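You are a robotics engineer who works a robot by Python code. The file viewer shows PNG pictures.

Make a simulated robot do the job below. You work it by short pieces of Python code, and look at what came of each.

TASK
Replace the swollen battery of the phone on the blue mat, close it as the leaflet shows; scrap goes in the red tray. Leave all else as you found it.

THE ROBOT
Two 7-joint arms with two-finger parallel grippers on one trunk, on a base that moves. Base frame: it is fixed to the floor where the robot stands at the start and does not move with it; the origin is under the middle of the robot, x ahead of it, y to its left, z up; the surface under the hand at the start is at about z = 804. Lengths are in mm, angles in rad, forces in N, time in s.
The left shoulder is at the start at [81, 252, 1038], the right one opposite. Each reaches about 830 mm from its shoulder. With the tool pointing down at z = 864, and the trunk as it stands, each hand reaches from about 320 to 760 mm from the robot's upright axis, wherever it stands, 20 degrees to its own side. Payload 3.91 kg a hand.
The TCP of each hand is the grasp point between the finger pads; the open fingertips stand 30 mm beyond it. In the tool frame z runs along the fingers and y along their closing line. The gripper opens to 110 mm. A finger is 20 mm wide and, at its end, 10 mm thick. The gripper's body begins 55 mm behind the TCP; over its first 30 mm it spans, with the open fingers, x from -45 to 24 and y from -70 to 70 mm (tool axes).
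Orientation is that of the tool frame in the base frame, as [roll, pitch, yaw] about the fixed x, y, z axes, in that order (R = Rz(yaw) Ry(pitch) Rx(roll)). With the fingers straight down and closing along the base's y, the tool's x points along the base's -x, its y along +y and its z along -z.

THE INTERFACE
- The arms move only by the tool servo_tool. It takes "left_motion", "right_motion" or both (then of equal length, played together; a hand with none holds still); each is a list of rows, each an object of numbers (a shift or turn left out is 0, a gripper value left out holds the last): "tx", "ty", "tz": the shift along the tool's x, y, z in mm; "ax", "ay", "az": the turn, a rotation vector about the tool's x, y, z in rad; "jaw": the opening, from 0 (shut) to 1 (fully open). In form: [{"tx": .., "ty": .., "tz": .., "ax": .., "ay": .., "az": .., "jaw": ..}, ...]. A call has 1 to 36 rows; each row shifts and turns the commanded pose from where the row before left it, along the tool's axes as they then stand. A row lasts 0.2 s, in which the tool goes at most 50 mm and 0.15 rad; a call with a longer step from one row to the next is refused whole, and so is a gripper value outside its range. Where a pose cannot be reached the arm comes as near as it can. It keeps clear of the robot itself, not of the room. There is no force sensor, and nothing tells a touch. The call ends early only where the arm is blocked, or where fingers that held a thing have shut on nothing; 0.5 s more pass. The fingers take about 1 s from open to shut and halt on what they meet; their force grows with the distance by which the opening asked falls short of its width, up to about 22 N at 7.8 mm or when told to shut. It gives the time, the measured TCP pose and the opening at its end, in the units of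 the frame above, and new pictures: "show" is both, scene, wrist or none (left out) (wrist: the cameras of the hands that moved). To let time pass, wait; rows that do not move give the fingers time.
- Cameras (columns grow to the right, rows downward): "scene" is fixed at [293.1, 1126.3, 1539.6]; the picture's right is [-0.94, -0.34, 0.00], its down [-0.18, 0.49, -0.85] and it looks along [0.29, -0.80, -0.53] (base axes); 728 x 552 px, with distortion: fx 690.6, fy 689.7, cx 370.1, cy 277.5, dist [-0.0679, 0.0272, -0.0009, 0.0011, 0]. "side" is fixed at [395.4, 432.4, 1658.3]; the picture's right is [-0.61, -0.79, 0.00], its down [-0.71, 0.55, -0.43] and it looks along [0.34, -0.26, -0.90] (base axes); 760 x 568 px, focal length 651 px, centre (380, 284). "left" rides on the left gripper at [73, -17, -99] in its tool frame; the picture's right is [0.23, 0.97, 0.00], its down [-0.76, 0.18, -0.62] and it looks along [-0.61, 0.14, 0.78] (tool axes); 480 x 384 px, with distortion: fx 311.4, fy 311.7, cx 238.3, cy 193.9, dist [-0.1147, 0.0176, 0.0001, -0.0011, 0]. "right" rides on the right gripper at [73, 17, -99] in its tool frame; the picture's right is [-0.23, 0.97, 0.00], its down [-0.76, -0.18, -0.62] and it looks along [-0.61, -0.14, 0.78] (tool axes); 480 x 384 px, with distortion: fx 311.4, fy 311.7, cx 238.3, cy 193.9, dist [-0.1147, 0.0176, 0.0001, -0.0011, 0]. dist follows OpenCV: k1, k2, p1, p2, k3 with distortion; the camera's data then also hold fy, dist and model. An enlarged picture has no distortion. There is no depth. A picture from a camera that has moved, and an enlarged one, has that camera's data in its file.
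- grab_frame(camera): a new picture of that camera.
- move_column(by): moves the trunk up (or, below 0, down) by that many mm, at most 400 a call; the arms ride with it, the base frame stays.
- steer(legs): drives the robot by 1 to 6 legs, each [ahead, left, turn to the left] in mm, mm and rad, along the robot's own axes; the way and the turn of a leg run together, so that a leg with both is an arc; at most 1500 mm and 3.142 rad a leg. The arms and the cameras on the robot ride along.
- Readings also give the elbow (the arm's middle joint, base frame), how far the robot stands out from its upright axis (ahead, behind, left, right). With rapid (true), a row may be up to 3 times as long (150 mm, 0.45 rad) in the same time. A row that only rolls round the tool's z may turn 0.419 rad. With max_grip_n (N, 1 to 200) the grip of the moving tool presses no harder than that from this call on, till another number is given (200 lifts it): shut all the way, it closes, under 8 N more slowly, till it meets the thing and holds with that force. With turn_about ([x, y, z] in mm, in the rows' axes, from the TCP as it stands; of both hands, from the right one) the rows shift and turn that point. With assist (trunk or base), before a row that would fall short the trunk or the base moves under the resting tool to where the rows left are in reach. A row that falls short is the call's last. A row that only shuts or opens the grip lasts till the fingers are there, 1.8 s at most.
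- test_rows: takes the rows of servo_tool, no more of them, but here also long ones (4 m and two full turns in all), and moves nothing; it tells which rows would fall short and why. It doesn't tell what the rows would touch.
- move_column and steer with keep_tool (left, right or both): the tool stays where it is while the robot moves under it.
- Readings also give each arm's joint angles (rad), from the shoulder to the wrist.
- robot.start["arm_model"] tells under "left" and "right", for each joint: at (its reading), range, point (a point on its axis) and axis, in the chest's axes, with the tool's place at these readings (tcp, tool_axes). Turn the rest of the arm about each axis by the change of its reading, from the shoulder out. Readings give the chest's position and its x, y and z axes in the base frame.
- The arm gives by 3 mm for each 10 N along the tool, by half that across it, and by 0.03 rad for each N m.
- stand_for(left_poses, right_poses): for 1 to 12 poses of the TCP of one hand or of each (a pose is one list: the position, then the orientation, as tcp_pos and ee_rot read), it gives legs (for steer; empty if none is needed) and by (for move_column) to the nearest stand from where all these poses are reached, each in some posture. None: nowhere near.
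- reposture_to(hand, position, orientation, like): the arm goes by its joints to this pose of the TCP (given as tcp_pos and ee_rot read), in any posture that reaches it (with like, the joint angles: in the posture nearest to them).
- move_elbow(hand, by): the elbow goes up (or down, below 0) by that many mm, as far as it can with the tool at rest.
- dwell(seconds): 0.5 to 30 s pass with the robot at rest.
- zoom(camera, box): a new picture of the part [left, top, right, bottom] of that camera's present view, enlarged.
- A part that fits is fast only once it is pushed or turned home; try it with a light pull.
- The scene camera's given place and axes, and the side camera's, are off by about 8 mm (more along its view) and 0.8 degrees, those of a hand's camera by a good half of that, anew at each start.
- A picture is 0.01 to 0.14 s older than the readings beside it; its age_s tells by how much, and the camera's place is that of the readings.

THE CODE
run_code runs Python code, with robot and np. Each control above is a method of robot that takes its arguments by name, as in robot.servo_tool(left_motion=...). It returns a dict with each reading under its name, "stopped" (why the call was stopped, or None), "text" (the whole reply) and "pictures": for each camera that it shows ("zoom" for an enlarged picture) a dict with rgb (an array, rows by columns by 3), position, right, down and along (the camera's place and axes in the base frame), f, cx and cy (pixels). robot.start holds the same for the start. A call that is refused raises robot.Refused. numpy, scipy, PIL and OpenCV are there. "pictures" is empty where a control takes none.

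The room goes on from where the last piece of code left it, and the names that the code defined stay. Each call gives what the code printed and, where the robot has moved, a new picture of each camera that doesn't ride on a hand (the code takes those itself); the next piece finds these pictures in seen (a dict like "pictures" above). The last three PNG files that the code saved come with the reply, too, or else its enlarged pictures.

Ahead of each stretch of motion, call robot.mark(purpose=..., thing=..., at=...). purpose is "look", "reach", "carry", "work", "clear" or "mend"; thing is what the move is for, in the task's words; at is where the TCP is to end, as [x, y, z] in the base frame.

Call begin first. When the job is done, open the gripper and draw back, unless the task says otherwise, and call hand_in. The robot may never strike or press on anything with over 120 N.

Request:
begin()

```text
The code runs in /workdir/runs/start0.
time_s: 0.0
left_tcp_pos: [382.1, 439.0, 1047.2]
left_ee_rot: [-3.141, 0.003, -3.141]
left_opening: 110.1
left_joint angles: [0.684, 2.037, 0.208, 1.96, 2.119, -1.656, 0.442]
left_elbow: [93.0, 546.3, 1194.2]
right_tcp_pos: [548.1, -25.8, 1002.2]
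right_ee_rot: [3.142, 0.002, 3.141]
right_opening: 110.2
right_joint angles: [2.386, 0.197, -1.433, 1.328, -1.393, 1.799, -1.976]
right_elbow: [403.5, -287.6, 1118.7]
trunk travel left (down, up): [-299.0, 215.0]
robot x, y, heading: [0.6, 1.4, 0.002]
stands out: [596.0, 316.0, 625.0, 358.0]
chest position: [62.6, -1.0, 1049.8]
chest axes: [[0.8325, 0.0, -0.554], [0.0, 1.0, 0.0], [0.554, 0.0, 0.8325]]
at 0 s; pictures: scene, side
```

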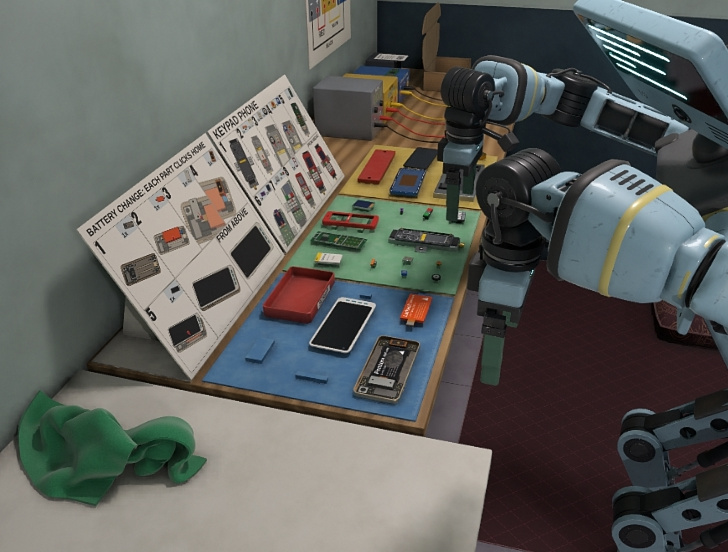

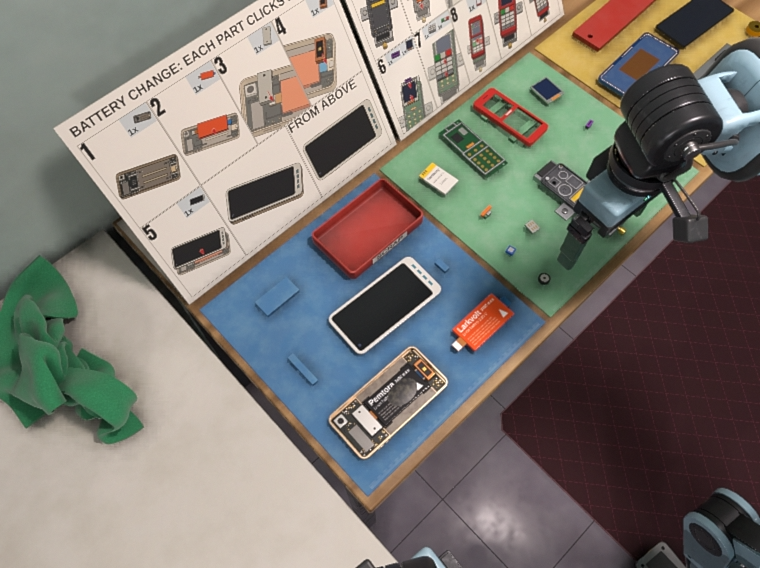

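```python
from PIL import Image
import json
def sv(r,name,key=None):
    p=r['pictures']
    k=key or list(p.keys())[0]
    Image.fromarray(p[k]['rgb']).save(name)
    return p[k]
z1=sv(robot.zoom(camera='side',box=[50,0,400,310]),'a.png')
z2=sv(robot.zoom(camera='scene',box=[70,120,300,390]),'b.png')
z3=sv(robot.zoom(camera='side',box=[315,335,465,470]),'c.png')
print(z1['rgb'].shape, {k:v for k,v in z1.items() if k!='rgb'})
print({k:v for k,v in robot.start.items() if k!='pictures'})
```

```text
(568, 760, 3) {'position': array([ 395.4,  432.4, 1658.3]), 'right': array([-0.612 , -0.7909,  0.    ]), 'down': array([-0.7131,  0.5518, -0.4325]), 'along': array([ 0.342 , -0.2647, -0.9017]), 'f': 1193.4, 'cx': 664.0, 'cy': 520.4, 'age_s': 0.051}
{'stopped': None, 'text': 'time_s: 0.0\nleft_tcp_pos: [382.1, 439.0, 1047.2]\nleft_ee_rot: [-3.141, 0.003, -3.141]\nleft_opening: 110.1\nleft_joint angles: [0.684, 2.037, 0.208, 1.96, 2.119, -1.656, 0.442]\nleft_elbow: [93.0, 546.3, 1194.2]\nright_tcp_pos: [548.1, -25.8, 1002.2]\nright_ee_rot: [3.142, 0.002, 3.141]\nright_opening: 110.2\nright_joint angles: [2.386, 0.197, -1.433, 1.328, -1.393, 1.799, -1.976]\nright_elbow: [403.5, -287.6, 1118.7]\ntrunk travel left (down, up): [-299.0, 215.0]\nrobot x, y, heading: [0.6, 1.4, 0.002]\nstands out: [596.0, 316.0, 625.0, 358.0]\nchest position: [62.6, -1.0, 1049.8]\nchest axes: [[0.8325, 0.0, -0.554], [0.0, 1.0, 0.0], [0.554, 0.0, 0.8325]]', 'time_s': 0.0, 'left_tcp_pos': [382.1, 439.0, 1047.2], 'left_ee_rot': [-3.141, 0.003, -3.141], 'left_opening': 110.1, 'left_joint angles': [0.684, 2.037, 0.208, 1.96, 2.119, -1.656, 0.442], 'left_elbow': [93.0, 546.3, 1194.2], 'right_tcp_pos': [548.1, -25.8, 1002.2], 'right_ee_rot': [3.142, 0.002, 3.141], 'right_opening': 110.2, 'right_joint angles':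 [2.386, 0.197, -1.433, 1.328, -1.393, 1.799, -1.976], 'right_elbow': [403.5, -287.6, 1118.7], 'trunk travel left (down, up)': [-299.0, 215.0], 'robot x, y, heading': [0.6, 1.4, 0.002], 'stands out': [596.0, 316.0, 625.0, 358.0], 'chest position': [62.6, -1.0, 1049.8], 'chest axes': [[0.8325, 0.0, -0.554], [0.0, 1.0, 0.0], [0.554, 0.0, 0.8325]], 'arm_model': {'left': {'at': [0.68452, 2.03662, 0.207, 1.96088, 2.11848, -1.65702, 0.44227], 'range': [[-1.15192, 2.96706], [-0.40143, 2.56563], [-2.56563, 2.56563], [0.03491, 2.51327], [-2.86234, 2.86234], [-2.00713, 2.00713], [-3.00197, 3.00197]], 'point': [[20.0, 182.0, 0.0], [20.0, 252.0, 0.0], [-8.4, 341.2, 34.7], [-55.3, 546.6, 138.7], [13.2, 528.5, 213.2], [159.8, 439.7, 332.6], [190.3, 439.7, 286.8]], 'axis': [[0.0, -1.0, 0.0], [0.7748, 0.0, 0.6323], [0.284, -0.8934, -0.348], [0.7121, 0.4396, -0.5474], [-0.7019, 0.4251, -0.5715], [-0.355, -0.9044, -0.2368], [-0.5548, -0.0001, 0.832]], 'slides': [False, False, False, False, False, False, False], 'tcp': [265.2, 439.7, 174.5], 'tool_axes': [[-0.832, -0.0014, -0.5548], [-0.0012, 1.0, -0.0007], [0.5548, 0.0001, -0.832]]}, 'right': {'at': [2.38621, 0.19775, -1.43222, 1.3275, -1.39347, 1.79909, -1.97571], 'range': [[-1.15192, 2.96706], [-0.40143, 2.56563], [-2.56563, 2.56563], [0.03491, 2.51327], [-2.86234, 2.86234], [-2.00713, 2.00713], [-3.00197, 3.00197]], 'point': [[20.0, -182.0, 0.0], [20.0, -252.0, 0.0], [87.1, -271.6, 71.3], [244.7, -288.2, 244.6], [283.1, -213.0, 303.2], [323.6, -25.9, 387.0], [354.1, -25.9, 341.2]], 'axis': [[0.0, -1.0, 0.0], [0.728, 0.0, -0.6856], [0.6723, -0.1964, 0.7138], [-0.7396, -0.1355, 0.6593], [0.1937, 0.8952, 0.4013], [-0.765, 0.3939, -0.5095], [0.5545, 0.0002, -0.8322]], 'slides': [False, False, False, False, False, False, False], 'tcp': [428.9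, -25.9, 228.9], 'tool_axes': [[-0.8322, 0.0, -0.5545], [-0.0001, 1.0, 0.0002], [0.5545, 0.0002, -0.8322]]}}}
at 0 s; pictures: a.png, b.png, c.png
```

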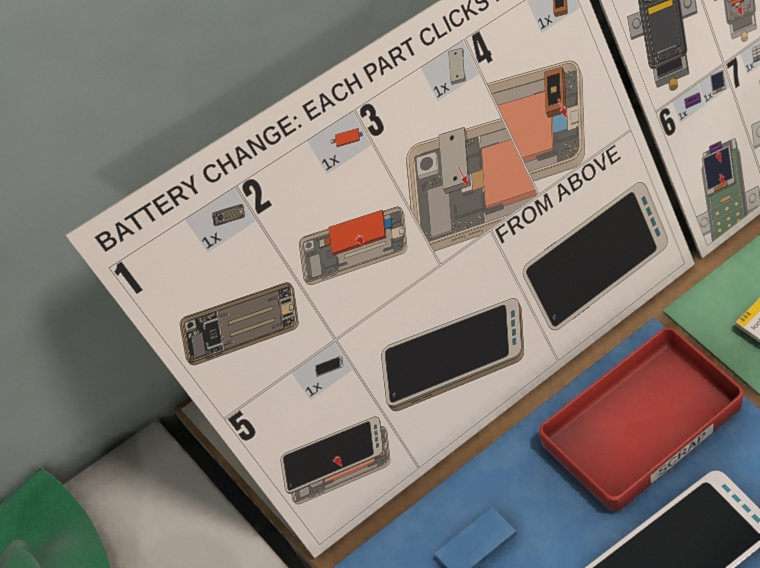

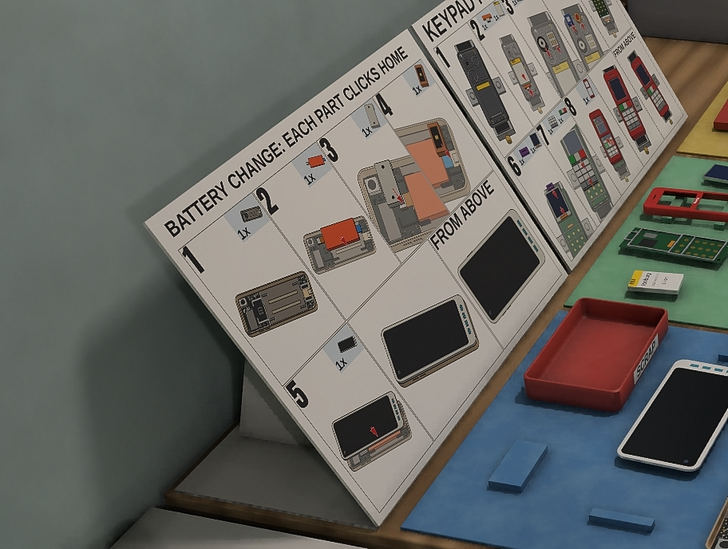

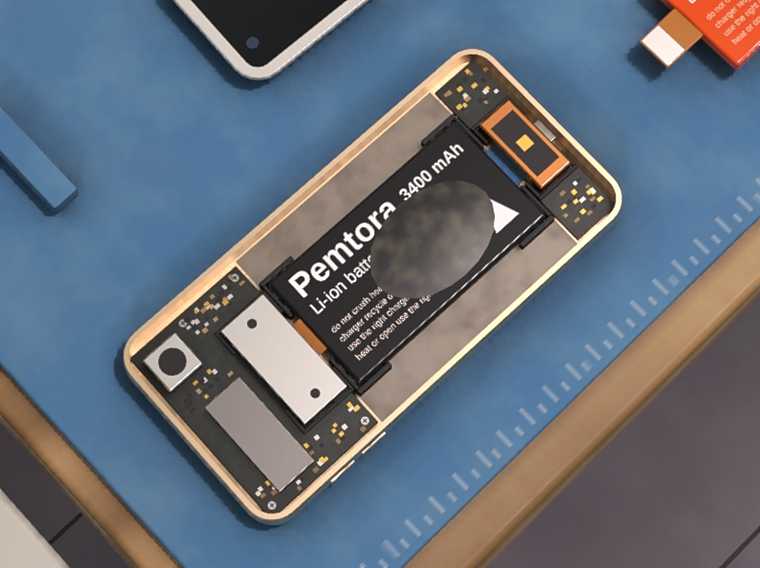

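```python
z1=sv(robot.zoom(camera='side',box=[225,-0+0,355,145]),'a.png')
z2=sv(robot.zoom(camera='side',box=[105,60,250,205]),'b.png')
z3=sv(robot.zoom(camera='side',box=[155,150,315,285]),'c.png')
```

```text
at 0 s; pictures: a.png, b.png, c.png
```

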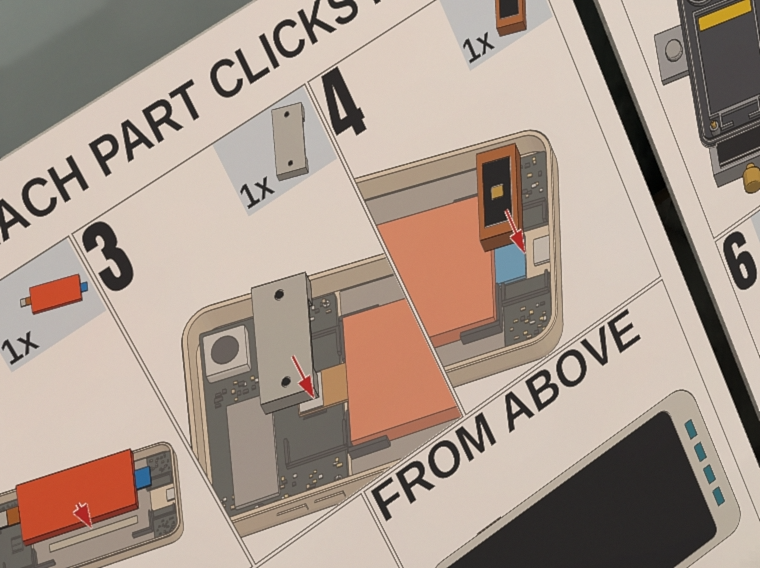

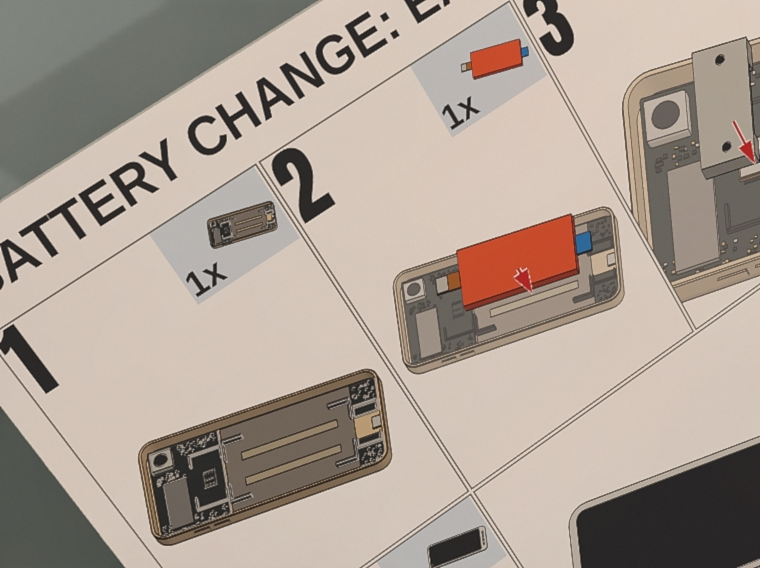

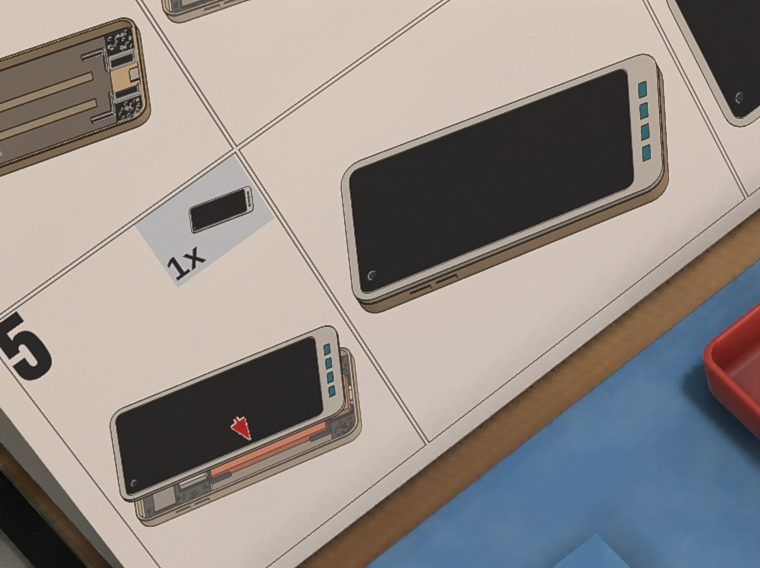

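```python
z1=sv(robot.zoom(camera='side',box=[415,255,545,365]),'a.png')
z2=sv(robot.zoom(camera='scene',box=[330,325,450,415]),'b.png')
z3=sv(robot.zoom(camera='scene',box=[300,270,440,370]),'c.png')
```

```text
at 0 s; pictures: a.png, b.png, c.png
```

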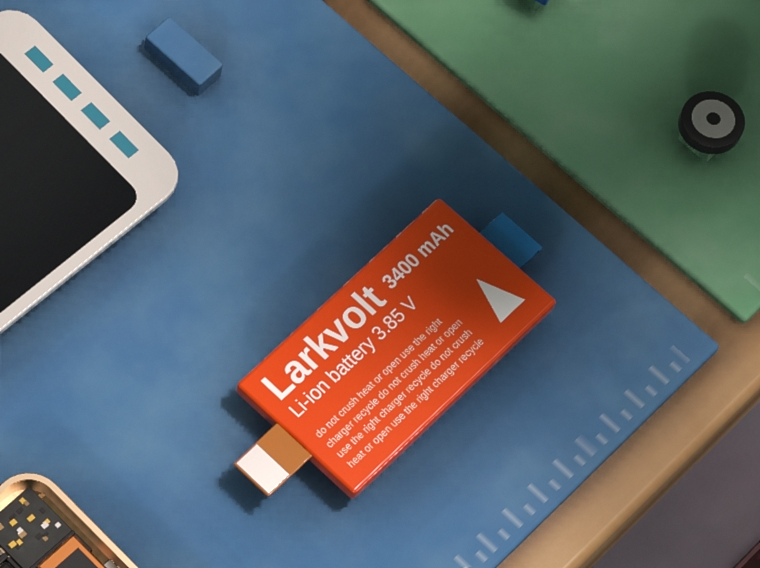

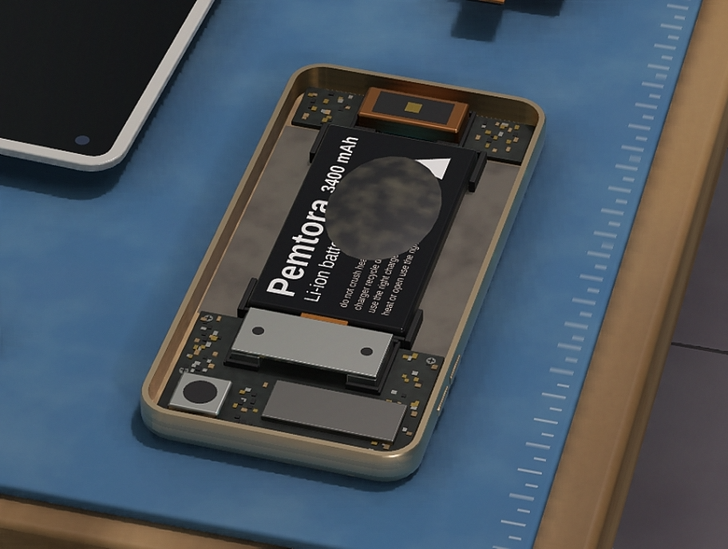

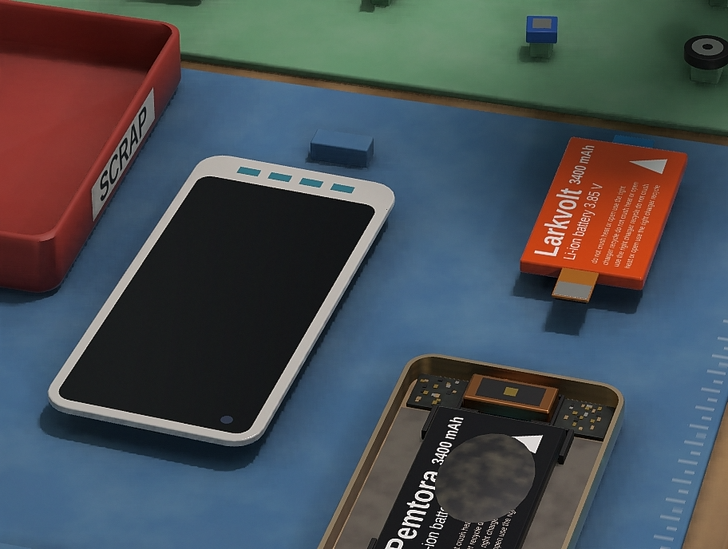

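```python
l0=sv(robot.grab_frame(camera='left'),'a.png')
r0=sv(robot.grab_frame(camera='right'),'b.png')
for p in (l0,r0): print({k:v for k,v in p.items() if k!='rgb'})
print({k:{kk:vv for kk,vv in v.items() if kk!='rgb'} for k,v in robot.start['pictures'].items()})
import os; print(os.listdir('.'))
```

```text
{'position': array([ 307.7,  422.8, 1146.9]), 'right': array([-2.276e-01,  9.737e-01, -1.000e-04]), 'down': array([0.7613, 0.178 , 0.6235]), 'along': array([ 0.6071,  0.1418, -0.7818]), 'f': 311.4, 'cx': 238.3, 'cy': 193.9, 'fy': 311.7, 'dist': array([-1.147e-01,  1.760e-02,  1.000e-04, -1.100e-03,  0.000e+00]), 'model': 'radial', 'age_s': 0.037}
{'position': array([ 476.1,   -8.4, 1101.5]), 'right': array([ 2.281e-01,  9.736e-01, -8.000e-04]), 'down': array([ 0.7616, -0.178 ,  0.6232]), 'along': array([ 0.6066, -0.1427, -0.7821]), 'f': 311.4, 'cx': 238.3, 'cy': 193.9, 'fy': 311.7, 'dist': array([-1.147e-01,  1.760e-02,  1.000e-04, -1.100e-03,  0.000e+00]), 'model': 'radial', 'age_s': 0.024}
{'scene': {'position': array([ 293.1, 1126.3, 1539.6]), 'right': array([-0.9387, -0.3447,  0.    ]), 'down': array([-0.1816,  0.4947, -0.8499]), 'along': array([ 0.2929, -0.7978, -0.527 ]), 'f': 690.6, 'cx': 370.1, 'cy': 277.5, 'fy': 689.7, 'dist': array([-0.0679,  0.0272, -0.0009,  0.0011,  0.    ]), 'model': 'radial', 'age_s': 0.049}, 'right': {'position': array([ 476.1,   -8.4, 1101.5]), 'right': array([ 2.281e-01,  9.736e-01, -8.000e-04]), 'down': array([ 0.7616, -0.178 ,  0.6232]), 'along': array([ 0.6066, -0.1427, -0.7821]), 'f': 311.4, 'cx': 238.3, 'cy': 193.9, 'fy': 311.7, 'dist': array([-1.147e-01,  1.760e-02,  1.000e-04, -1.100e-03,  0.000e+00]), 'model': 'radial', 'age_s': 0.024}, 'left': {'position': array([ 307.7,  422.8, 1146.9]), 'right': array([-2.276e-01,  9.737e-01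, -1.000e-04]), 'down': array([0.7613, 0.178 , 0.6235]), 'along': array([ 0.6071,  0.1418, -0.7818]), 'f': 311.4, 'cx': 238.3, 'cy': 193.9, 'fy': 311.7, 'dist': array([-1.147e-01,  1.760e-02,  1.000e-04, -1.100e-03,  0.000e+00]), 'model': 'radial', 'age_s': 0.037}, 'side': {'position': array([ 395.4,  432.4, 1658.3]), 'right': array([-0.612 , -0.7909,  0.    ]), 'down': array([-0.7131,  0.5518, -0.4325]), 'along': array([ 0.342 , -0.2647, -0.9017]), 'f': 651.3, 'cx': 380.0, 'cy': 284.0, 'age_s': 0.051}}
['now.json', '.link', '.new', 'a.png', '.mark', 'c.png', '.shown', 'printed.txt', 'pics', 'b.png']
at 0 s; pictures: a.png, b.png
```

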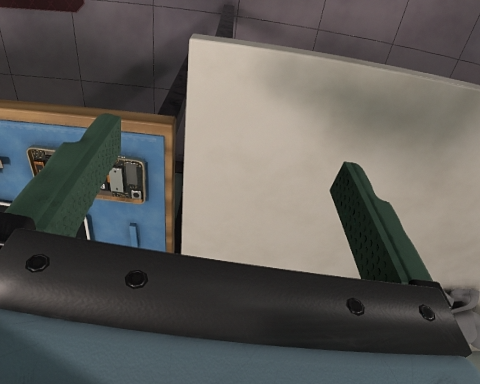

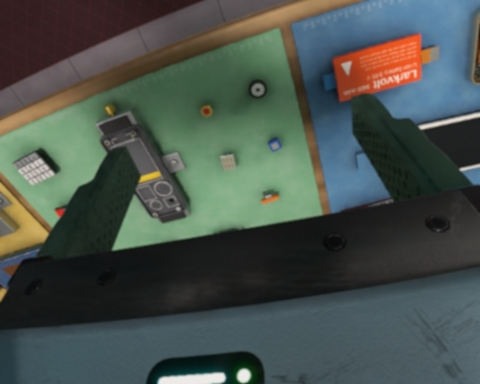

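```python
import cv2
from scipy.spatial.transform import Rotation as Rot
from scipy.optimize import least_squares
def ray(p,u,v):
    fy=p.get('fy',p['f'])
    if 'dist' in p and p['dist'] is not None:
        K=np.array([[p['f'],0,p['cx']],[0,fy,p['cy']],[0,0,1]])
        x,y=cv2.undistortPoints(np.array([[[u,v]]],float),K,np.array(p['dist']))[0,0]
    else: x,y=(u-p['cx'])/p['f'],(v-p['cy'])/fy
    d=x*np.array(p['right'])+y*np.array(p['down'])+np.array(p['along'])
    return np.array(p['position'],float),d/np.linalg.norm(d)
def onz(p,u,v,z):
    o,d=ray(p,u,v); return o+d*(z-o[2])/d[2]
def tri(*obs):
    A=np.zeros((3,3));b=np.zeros(3);rs=[]
    for p,u,v in obs:
        o,d=ray(p,u,v);M=np.eye(3)-np.outer(d,d);A+=M;b+=M@o;rs.append((o,M))
    X=np.linalg.solve(A,b)
    return X,[float(np.linalg.norm(M@(X-o))) for o,M in rs]
def proj(p,X):
    X=np.atleast_2d(np.array(X,float))-np.array(p['position'])
    z=X@np.array(p['along']);x=X@np.array(p['right'])/z;y=X@np.array(p['down'])/z
    if 'dist' in p and p['dist'] is not None:
        k1,k2,p1,p2,k3=p['dist'];r2=x*x+y*y;s=1+k1*r2+k2*r2**2+k3*r2**3
        x,y=x*s+2*p1*x*y+p2*(r2+2*x*x),y*s+p1*(r2+2*y*y)+2*p2*x*y
    return np.c_[x*p['f']+p['cx'],y*p.get('fy',p['f'])+p['cy']]
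def Z(cam,box,name=None):
    r=robot.zoom(camera=cam,box=[int(b) for b in box]);p=r['pictures']['zoom']
    if name: Image.fromarray(p['rgb']).save(name)
    return p
np.set_printoptions(precision=2,suppress=True,linewidth=160)
sd_ph=Z('side',[315,335,465,470]); sc_ph=Z('scene',[330,325,450,415])
sd_bt=Z('side',[415,255,545,365]); sc_bt=Z('scene',[300,270,440,370])
pts={'hole1':((252,324),(258,331)),'hole2':((315,393),(367,351.5)),'spk':((525,143),(413,107)),'cam':((171,361),(199,391.5)),
'screwA':((365,421),(431,360)),'screwB':((234,277),(207,317)),
'cov1':((219,326),(231,349)),'cov2':((263,293),(249,309)),'cov3':((348,390),(393,334)),'cov4':((305,425),(377,376))}
for k,(a,b) in pts.items(): print(k,*tri((sd_ph,*a),(sc_ph,*b)))
pts={'b1':((237,387),(520,261)),'b2':((441,199),(573,138)),'b3':((556,299),(688,153)),'b4':((353,495),(644,280)),
'btn1':((38,58),(249,172)),'btn4':((124,144),(343,188)),'blk1':((144,38),(310,143)),'blk2':((167,18),(317,130)),'blk3':((222,66),(374,137)),'blk4':((199,86),(368,150))}
for k,(a,b) in pts.items(): print(k,*tri((sd_bt,*a),(sc_bt,*b)))
sd_bl=Z('side',[235,265,375,395],'a.png'); sc_bl=Z('scene',[230,320,350,410],'b.png'); sd_sc=Z('side',[300,170,460,365],'c.png')
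```

```text
hole1 [584.69 319.99 814.31] [0.2312418290724474, 0.23124182907268015]
hole2 [555.26 317.5  813.99] [0.10072605489083636, 0.10072605489081068]
spk [576.6  215.67 816.89] [0.7188819994660802, 0.7188819994659074]
cam [591.21 346.77 813.11] [0.38814657436696975, 0.3881465743669195]
screwA [539.79 309.96 809.57] [0.07609169066572805, 0.07609169066585579]
screwB [601.1  314.91 810.36] [0.24398579109114038, 0.24398579109108384]
cov1 [590.   328.3  813.42] [0.46270332376576556, 0.46270332376574214]
cov2 [590.59 311.17 813.27] [0.1191090988402477, 0.11910909884014832]
cov3 [550.24 309.04 814.55] [0.48530219912473227, 0.4853021991245186]
cov4 [549.47 325.97 814.08] [0.0544957432632413, 0.05449574326324476]
b1 [594.79 151.29 822.94] [1.0887721048934567, 1.0887721048936074]
b2 [601.42  71.62 823.86] [2.067336882767135, 2.0673368827671306]
b3 [559.79  66.98 823.95] [2.6184836094489783, 2.6184836094491035]
b4 [552.24 146.68 822.41] [1.9504927457252461, 1.9504927457252796]
btn1 [704.05 130.99 822.32] [1.029820378422503, 1.0298203784224051]
btn4 [668.72 129.   822.31] [1.1329496645780956, 1.1329496645778978]
blk1 [691.39 102.76 820.33] [1.1168656073476213, 1.116865607347681]
blk2 [692.26  93.52 820.2 ] [1.208607232100353, 1.208607232100648]
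blk3 [670.92  91.24 820.57] [1.3786862982237957, 1.378686298223986]
blk4 [669.94 100.44 820.79] [1.4305363919724123, 1.4305363919725473]
at 0 s; pictures: a.png, b.png, c.png
```

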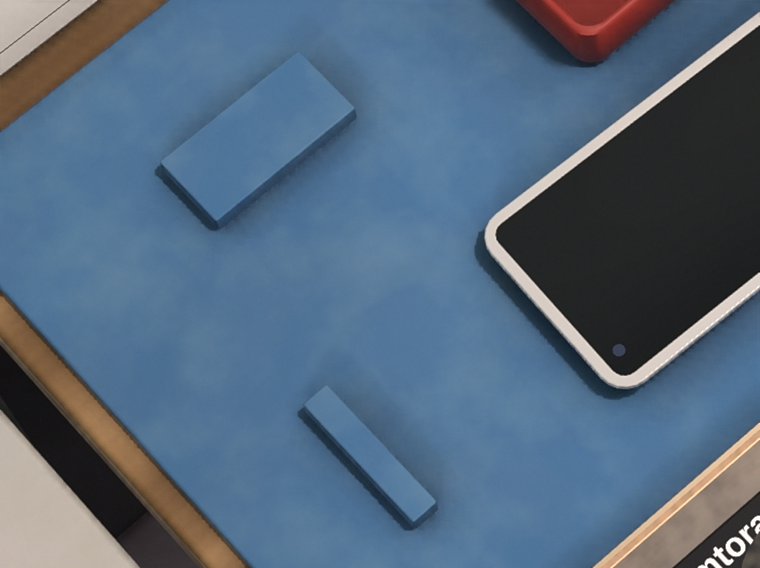

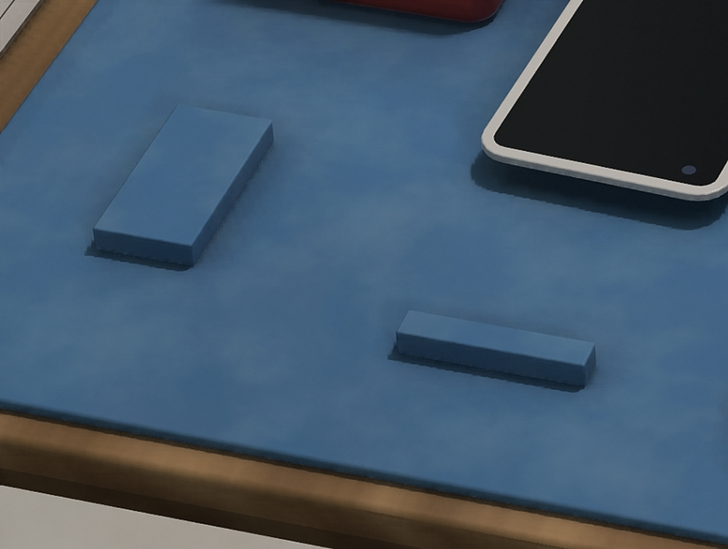

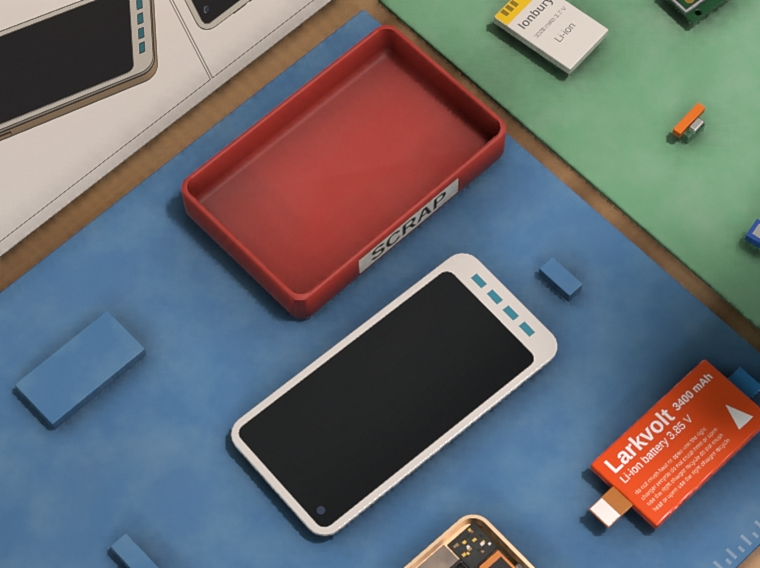

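```python
l_a=Z('left',[80,140,180,220],'a.png'); l_b=Z('left',[0,95,200,255],'b.png'); r_a=Z('right',[300,5,480,149],'c.png')
```

```text
at 0 s; pictures: a.png, b.png, c.png
```

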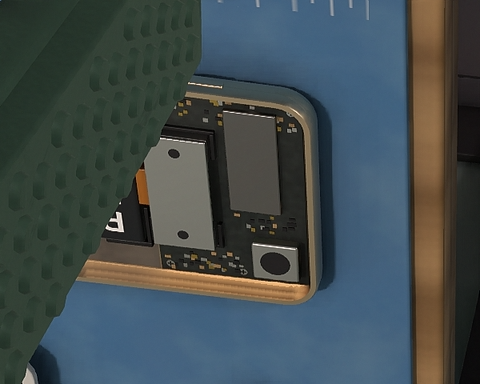

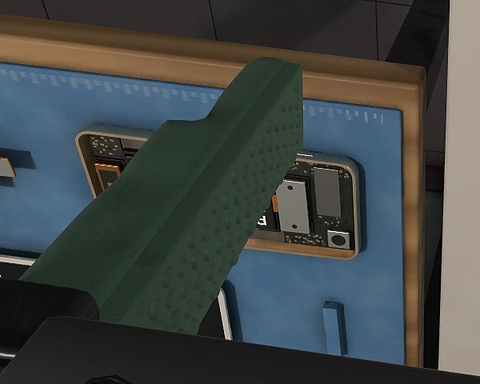

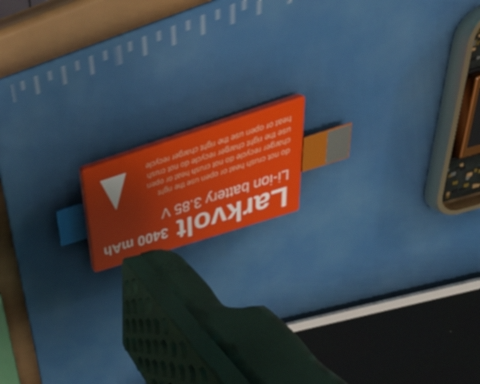

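```python
def blob(p,u,v,r,show=False):
    im=p['rgb'].astype(float);H,W,_=im.shape
    R=int(r*1.6+3);x0,y0=max(0,int(u)-R),max(0,int(v)-R)
    c=im[y0:int(v)+R+1,x0:int(u)+R+1]
    yy,xx=np.mgrid[:c.shape[0],:c.shape[1]];d=np.hypot(xx+x0-u,yy+y0-v)
    ci=np.median(c[d<=max(1.5,r*0.3)],0);co=np.median(c[(d>r*1.1)&(d<r*1.5+1)],0)
    w=np.clip((c-co)@(ci-co)/((ci-co)@(ci-co)),0,1)
    m=(w>0.5)&(np.linalg.norm(c-ci,axis=2)<0.75*np.linalg.norm(ci-co))
    n,lab=cv2.connectedComponents(m.astype(np.uint8),connectivity=4)
    k=lab[int(round(v))-y0,int(round(u))-x0]
    if k==0: return None
    mm=cv2.dilate((lab==k).astype(np.uint8),np.ones((3,3),np.uint8))>0
    w=np.clip((w-0.15)/0.7,0,1)*mm
    return ((w*xx).sum()/w.sum()+x0,(w*yy).sum()/w.sum()+y0)
# observation store: (point name, camera name, picture, u, v, sigma, tcp-pose id)
OBS=[];POSES={}
def Rof(e): return Rot.from_euler('xyz',e).as_matrix()
POSES['L0']=(np.array(robot.start['left_tcp_pos']),Rof(robot.start['left_ee_rot']))
POSES['R0']=(np.array(robot.start['right_tcp_pos']),Rof(robot.start['right_ee_rot']))
def add(name,cam,p,uv,r=None,pid=None,s=1.0):
    if r:
        b=blob(p,*uv,r)
        if b is None or np.hypot(b[0]-uv[0],b[1]-uv[1])>r: print('blob fail',name,cam,b); return
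        uv=b;s=0.5
    OBS.append((name,cam,p,uv[0],uv[1],s,pid))
for k,a,b,c,r in [('hole1',(252,324),(258,331),(183,235),6),('hole2',(315,393),(367,351.5),(174,153),6),('cam',(171,361),(199,391.5),(275,264),15),('spk',(525,143),(413,107),None,8)]:
    add(k,'side',sd_ph,a,r);add(k,'scene',sc_ph,b,r if k!='cam' else None)
    if c: add(k,'left',l_a,c,r if k!='cam' else 12,'L0')
for k,a,b,c in [('screwB',(234,277),(207,317),(171,263)),('screwA',(365,421),(431,360),None)]:
    add(k,'side',sd_ph,a);add(k,'scene',sc_ph,b)
    if c: add(k,'left',l_a,c,None,'L0')
for k,a,b,c in [('b1',(237,387),(520,261),(300,211)),('b2',(441,199),(573,138),(93,272)),('b3',(556,299),(688,153),(81,170)),('b4',(353,493),(644,280),(305,97))]:
    add(k,'side',sd_bt,a,s=2);add(k,'scene',sc_bt,b,s=2);add(k,'right',r_a,c,None,'R0',s=2)
add('tri','side',sd_bt,(499,300),24);add('tri','scene',sc_bt,(654,165),18);add('tri','right',r_a,(114,187),18,'R0')
for k,a,b in [('btn1',(38,58),(249,172)),('btn2',(66,87),(280,177)),('btn3',(95,115),(311,183)),('btn4',(124,144),(343,188))]:
    add(k,'side',sd_bt,a,13);add(k,'scene',sc_bt,b,7)
add('dot','side',sd_bl,(619,350),7);add('dot','scene',sc_bl,(689,170),7)
for k,a,b in [('s1',(144,38),(310,143)),('s2',(167,18),(317,130)),('s3',(222,66),(374,137)),('s4',(199,86),(368,150))]:
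    add(k,'side',sd_bt,a,s=1.5);add(k,'scene',sc_bt,b,s=1.5)
for k,a,b in [('g1',(160,163),(94,229)),('g2',(299,52),(179,106)),('g3',(356,111),(272,120)),('g4',(217,222),(192,247)),('c1',(303,405),(396,333)),('c2',(326,386),(409,311)),('c3',(437,503),(595,344)),('c4',(414,522),(585,366))]:
    add(k,'side',sd_bl,a,s=1.5);add(k,'scene',sc_bl,b,s=1.5)
add('c3','left',l_b,(322,308),None,'L0',1.5);add('c4','left',l_b,(337,309),None,'L0',1.5)
CAMS=['scene','side','left','right']
CAL={c:np.zeros(6) for c in CAMS};PT={};DP={}
def corr(p,cam,cal=None,dp=None):
    c=(cal or CAL)[cam]
    A=np.c_[p['right'],p['down'],p['along']];U,_,Vt=np.linalg.svd(A);A=U@Vt
    q=dict(p);q['position']=np.array(p['position'])+A@c[:3]
    B=A@Rot.from_rotvec(c[3:]).as_matrix()
    if dp is not None:
        q['position']=q['position']+dp[:3];B=Rot.from_rotvec(dp[3:]).as_matrix()@B
    q['right'],q['down'],q['along']=B.T
    if 'dist' not in p: q['cx']=p['cx']-0.5;q['cy']=p['cy']-0.5
    return q
LEVEL=[['s1','s2','s3','s4','g1','g2','g3','g4','c1','c2','c3','c4'],['b1','b2','b3','b4','tri'],['btn1','btn2','btn3','btn4','dot'],['hole1','hole2'],['screwA','screwB','screwC']]
def BA(verbose=True):
    from collections import Counter
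    cnt=Counter(o[0] for o in OBS);names=[n for n in cnt if cnt[n]>=2]
    obs=[o for o in OBS if o[0] in names]
    pids=sorted({o[6] for o in obs if o[6]})
    for n in names:
        if n not in PT: PT[n]=tri(*[(corr(o[2],o[1]),o[3],o[4]) for o in obs if o[0]==n])[0]
    x0=np.r_[np.concatenate([CAL[c] for c in CAMS]),np.concatenate([DP.get(i,np.zeros(6)) for i in pids]),np.concatenate([PT[n] for n in names])]
    grp={}
    for i,o in enumerate(obs): grp.setdefault(id(o[2]),[]).append(i)
    def un(x):
        cal={c:x[6*i:6*i+6] for i,c in enumerate(CAMS)};k=24
        dp={p:x[k+6*i:k+6*i+6] for i,p in enumerate(pids)};k+=6*len(pids)
        return cal,dp,{n:x[k+3*i:k+3*i+3] for i,n in enumerate(names)}
    def f(x):
        cal,dp,P=un(x);res=np.zeros((len(obs),2))
        for ii in grp.values():
            o=obs[ii[0]];q=corr(o[2],o[1],cal,dp.get(o[6]))
            res[ii]=(proj(q,[P[obs[i][0]] for i in ii])-[obs[i][3:5] for i in ii])/np.array([obs[i][5] for i in ii])[:,None]
        r=[res.ravel()]
        for c in CAMS:
            s=1 if c in('scene','side') else 0.55
            r.append(cal[c]/(np.array([5,5,8,.008,.008,.008])*s))
        for p in pids: r.append(dp[p]/np.array([.3,.3,.3,.001,.001,.001]))
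        for L in LEVEL:
            z=np.array([P[n][2] for n in L if n in P])
            if len(z): r.append((z-z.mean())/0.1)
        return np.concatenate(r)
    s=least_squares(f,x0,x_scale='jac',loss='soft_l1',f_scale=2)
    cal,dp,P=un(s.x);CAL.update(cal);DP.update(dp);PT.update(P)
    res=f(s.x)[:2*len(obs)].reshape(-1,2)
    sd=np.sqrt(np.diag(np.linalg.pinv(s.jac.T@s.jac)));_,_,SP=un(sd)
    if verbose:
        print('rms',np.sqrt((res**2).mean()))
        for c in CAMS: print(c,CAL[c][:3],np.degrees(CAL[c][3:]))
        for p in pids: print(p,DP[p][:3],DP[p][3:]*1000)
        for n in names: print(n,PT[n],SP[n])
        for o,r in zip(obs,res):
            if np.abs(r).max()>2.5: print('  out',o[0],o[1],o[6],r)
BA()
q=corr(sd_sc,'side')
for uv in [(182,190),(385,25),(508,130),(302,303)]: print('tray',onz(q,*uv,828))
for yaw in (-np.pi/2+.06,np.pi/2+.06):
  for P in [[576,216,842],[690,345,845],[680,97,848],[577,109,845],[790,170,850]]:
    print(yaw,P,robot.stand_for(left_poses=[P+[np.pi,0,yaw]])['text'])
```

```text
rms 0.3339847830996938
scene [ 1.04 -1.23  8.64] [-0.27 -0.56  0.14]
side [-1.67 -3.36 -2.68] [ 0.34 -0.1   0.69]
left [ 1.85 -3.37 -0.8 ] [ 0.07 -0.02  0.23]
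right [0.34 2.22 0.9 ] [-0.08  0.08 -0.07]
L0 [-0.03  0.01 -0.02] [ 0.08  0.08 -0.16]
R0 [ 0.02 -0.    0.01] [ 0.   -0.07  0.09]
hole1 [596.71 317.74 805.58] [2.97 2.23 3.92]
hole2 [566.82 315.69 805.58] [2.86 2.21 3.92]
cam [602.97 344.71 804.38] [2.97 2.26 3.91]
spk [588.86 211.32 805.65] [3.01 2.23 3.94]
screwB [613.21 312.44 801.  ] [3.04 2.25 3.96]
screwA [551.05 308.19 801.  ] [2.83 2.21 3.96]
b1 [607.62 144.78 809.92] [3.19 2.42 3.92]
b2 [614.63  62.97 809.91] [3.32 2.63 3.92]
b3 [572.13  58.98 809.91] [3.17 2.61 3.92]
b4 [564.68 140.47 809.91] [3.05 2.41 3.92]
tri [581.65  71.22 809.94] [3.16 2.54 3.92]
btn1 [719.44 122.03 807.64] [3.66 2.53 3.95]
btn2 [707.47 121.56 807.64] [3.61 2.52 3.95]
btn3 [695.45 121.08 807.64] [3.55 2.5  3.95]
btn4 [683.5  120.59 807.64] [3.5  2.49 3.95]
dot [671.1  260.2  807.65] [3.3  2.27 3.95]
s1 [706.88  92.78 804.41] [3.66 2.65 3.96]
s2 [707.71  83.41 804.41] [3.68 2.68 3.96]
s3 [686.02  81.12 804.41] [3.58 2.66 3.96]
s4 [685.15  90.4  804.42] [3.56 2.63 3.96]
g1 [818.84 338.41 804.41] [4.04 2.58 3.96]
g2 [823.96 279.14 804.4 ] [4.1  2.56 3.96]
g3 [794.61 276.53 804.41] [3.94 2.51 3.96]
g4 [789.38 335.72 804.4 ] [3.87 2.53 3.96]
c1 [719.79 349.64 804.41] [3.49 2.43 3.96]
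c2 [720.47 340.18 804.41] [3.5  2.42 3.96]
c3 [667.25 335.28 804.41] [3.25 2.34 3.96]
c4 [666.38 344.57 804.41] [3.24 2.35 3.96]
tray [845.42 214.16 828.  ]
tray [860.42  70.75 828.  ]
tray [769.66  61.76 828.  ]
tray [756.28 205.42 828.  ]
-1.5107963267948965 [576, 216, 842] legs: []
by: 0.0
-1.5107963267948965 [690, 345, 845] legs: [[150.0, 0.0, 0.0]]
by: 0.0
-1.5107963267948965 [680, 97, 848] legs: [[150.0, 0.0, 0.0]]
by: 0.0
-1.5107963267948965 [577, 109, 845] legs: []
by: 0.0
-1.5107963267948965 [790, 170, 850] legs: [[225.0, 0.0, 0.0]]
by: 0.0
1.6307963267948966 [576, 216, 842] legs: []
by: 0.0
1.6307963267948966 [690, 345, 845] legs: [[150.0, 0.0, 0.0]]
by: 0.0
1.6307963267948966 [680, 97, 848] legs: [[150.0, 0.0, 0.0]]
by: 0.0
1.6307963267948966 [577, 109, 845] legs: []
by: 0.0
1.6307963267948966 [790, 170, 850] legs: [[225.0, 0.0, 0.0]]
by: 0.0
at 0 s; pictures: scene, side
```

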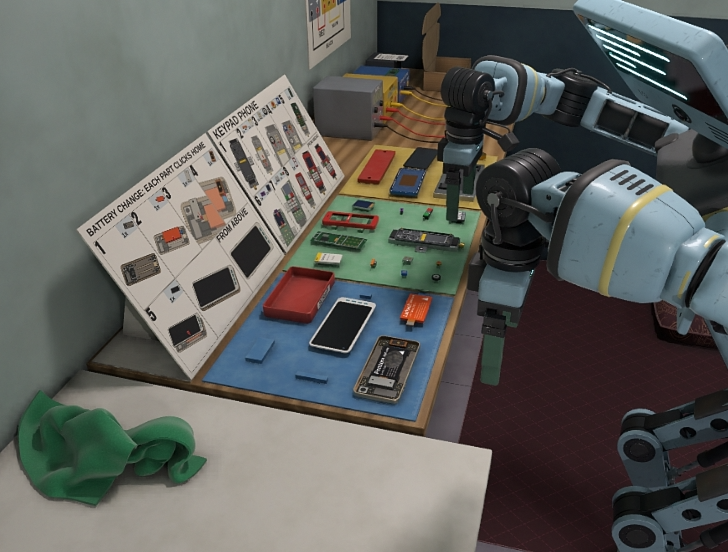

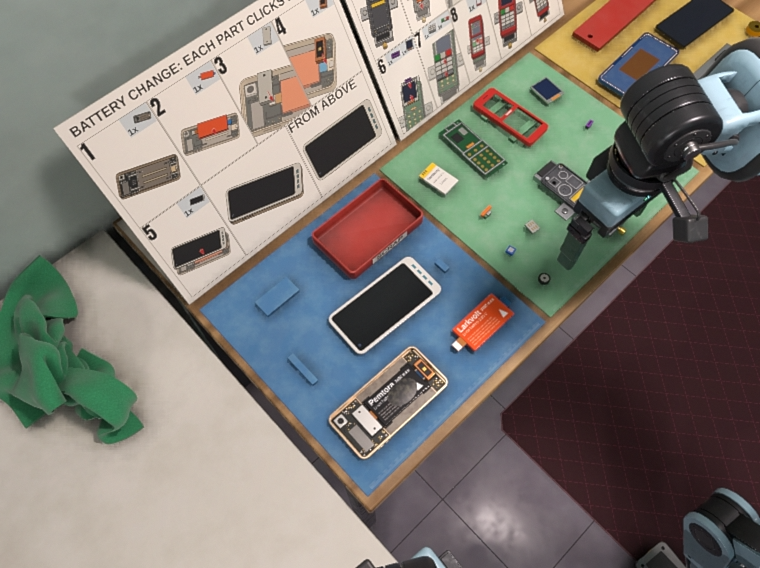

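```python
S=corr(robot.start['pictures']['scene'],'scene');D=corr(robot.start['pictures']['side'],'side');Lq=corr(l0,'left')
print('white corner',tri((S,492,450),(Lq,190,39)))
print('bench corner',tri((S,424,431),(D,371,511),(Lq,173,120)))
print('knee',tri((S,645,435),(D,712,528)))
for z in (100,200,300,400): print('base',onz(D,660,543,z))
def Ryaw(yaw): return Rof([np.pi,0,yaw])
def torows(p0,R0,poses):
    rows=[];p=np.array(p0,float);R=R0
    for P,Rn,j in poses:
        t=R.T@(np.array(P)-p);a=Rot.from_matrix(R.T@Rn).as_rotvec()
        r=dict(tx=float(t[0]),ty=float(t[1]),tz=float(t[2]),ax=float(a[0]),ay=float(a[1]),az=float(a[2]))
        if j is not None: r['jaw']=float(np.clip(j/110,0,1))
        rows.append(r);p=np.array(P,float);R=Rn
    return rows
allp=[[588,211,838],[693,342,842],[696,87,842],[590,102,842],[806,138,840],[582,317,838],[697,190,842],[806,138,900]]
for yaw in (-np.pi/2+.07,np.pi/2+.07):
    print(robot.stand_for(left_poses=[P+[np.pi,0,yaw] for P in allp])['text'])
    for P in allp[:5]:
        print(P,robot.test_rows(left_motion=torows(*POSES['L0'],[([588,211,920],Ryaw(yaw),None),(P,Ryaw(yaw),None)]))['text'])
Z('scene',[380,290,728,552],'a.png');Z('side',[340,300,760,568],'b.png');Z('left',[0,0,300,240],'c.png')
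```

```text
white corner (array([384.54, 390.54, 791.47]), [0.17353204652895216, 0.17353204652896442])
bench corner (array([488.9 , 381.76, 784.46]), [1.7539448515511766, 0.5149253868089445, 2.1719598695255558])
knee (array([128.4 , -82.91, 461.82]), [6.945372246924125, 6.945372246924193])
base [ 107.72 -121.07  100.  ]
base [126.29 -85.63 200.  ]
base [144.87 -50.19 300.  ]
base [163.45 -14.75 400.  ]
legs: [[225.0, 0.0, 0.0]]
by: 0.0
[588, 211, 838] every row is in reach
[693, 342, 842] left hand would fall short: row 2 (row 2: joint 2 at its end (1 is at the shoulder); short by 45.0 mm and 0.0 rad; another posture of the arm reaches the last pose; with assist the robot looks for a place from which the rows are in reach)
[696, 87, 842] left hand would fall short: row 2 (row 2: joint 2 at its end (1 is at the shoulder); short by 164.0 mm and 0.0 rad; another posture of the arm reaches the last pose; with assist the robot looks for a place from which the rows are in reach)
[590, 102, 842] left hand would fall short: row 2 (row 2: joint 2 at its end (1 is at the shoulder); short by 106.0 mm and 0.0 rad; another posture of the arm reaches the last pose; with assist the robot looks for a place from which the rows are in reach)
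[806, 138, 840] left hand would fall short: row 2 (row 2: joint 2 at its end (1 is at the shoulder); short by 226.0 mm and 0.0 rad; no clear posture reaches the last pose from here; it does with the base 200.0 mm ahead and 0.0 to the left; with assist the robot looks for a place from which the rows are in reach)
legs: [[225.0, 0.0, 0.0]]
by: 0.0
[588, 211, 838] every row is in reach
[693, 342, 842] left hand would fall short: row 2 (row 2: joint 2 at its end (1 is at the shoulder); short by 45.0 mm and 0.0 rad; another posture of the arm reaches the last pose; with assist the robot looks for a place from which the rows are in reach)
[696, 87, 842] left hand would fall short: row 2 (row 2: joint 2 at its end (1 is at the shoulder); short by 165.0 mm and 0.0 rad; another posture of the arm reaches the last pose; with assist the robot looks for a place from which the rows are in reach)
[590, 102, 842] left hand would fall short: row 2 (row 2: joint 2 at its end (1 is at the shoulder); short by 102.0 mm and 0.0 rad; another posture of the arm reaches the last pose; with assist the robot looks for a place from which the rows are in reach)
[806, 138, 840] left hand would fall short: row 2 (row 2: joint 2 at its end (1 is at the shoulder); short by 226.0 mm and 0.0 rad; no clear posture reaches the last pose from here; it does with the base 200.0 mm ahead and 0.0 to the left; with assist the robot looks for a place from which the rows are in reach)
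at 0 s; pictures: scene, side, a.png, b.png, c.png
```

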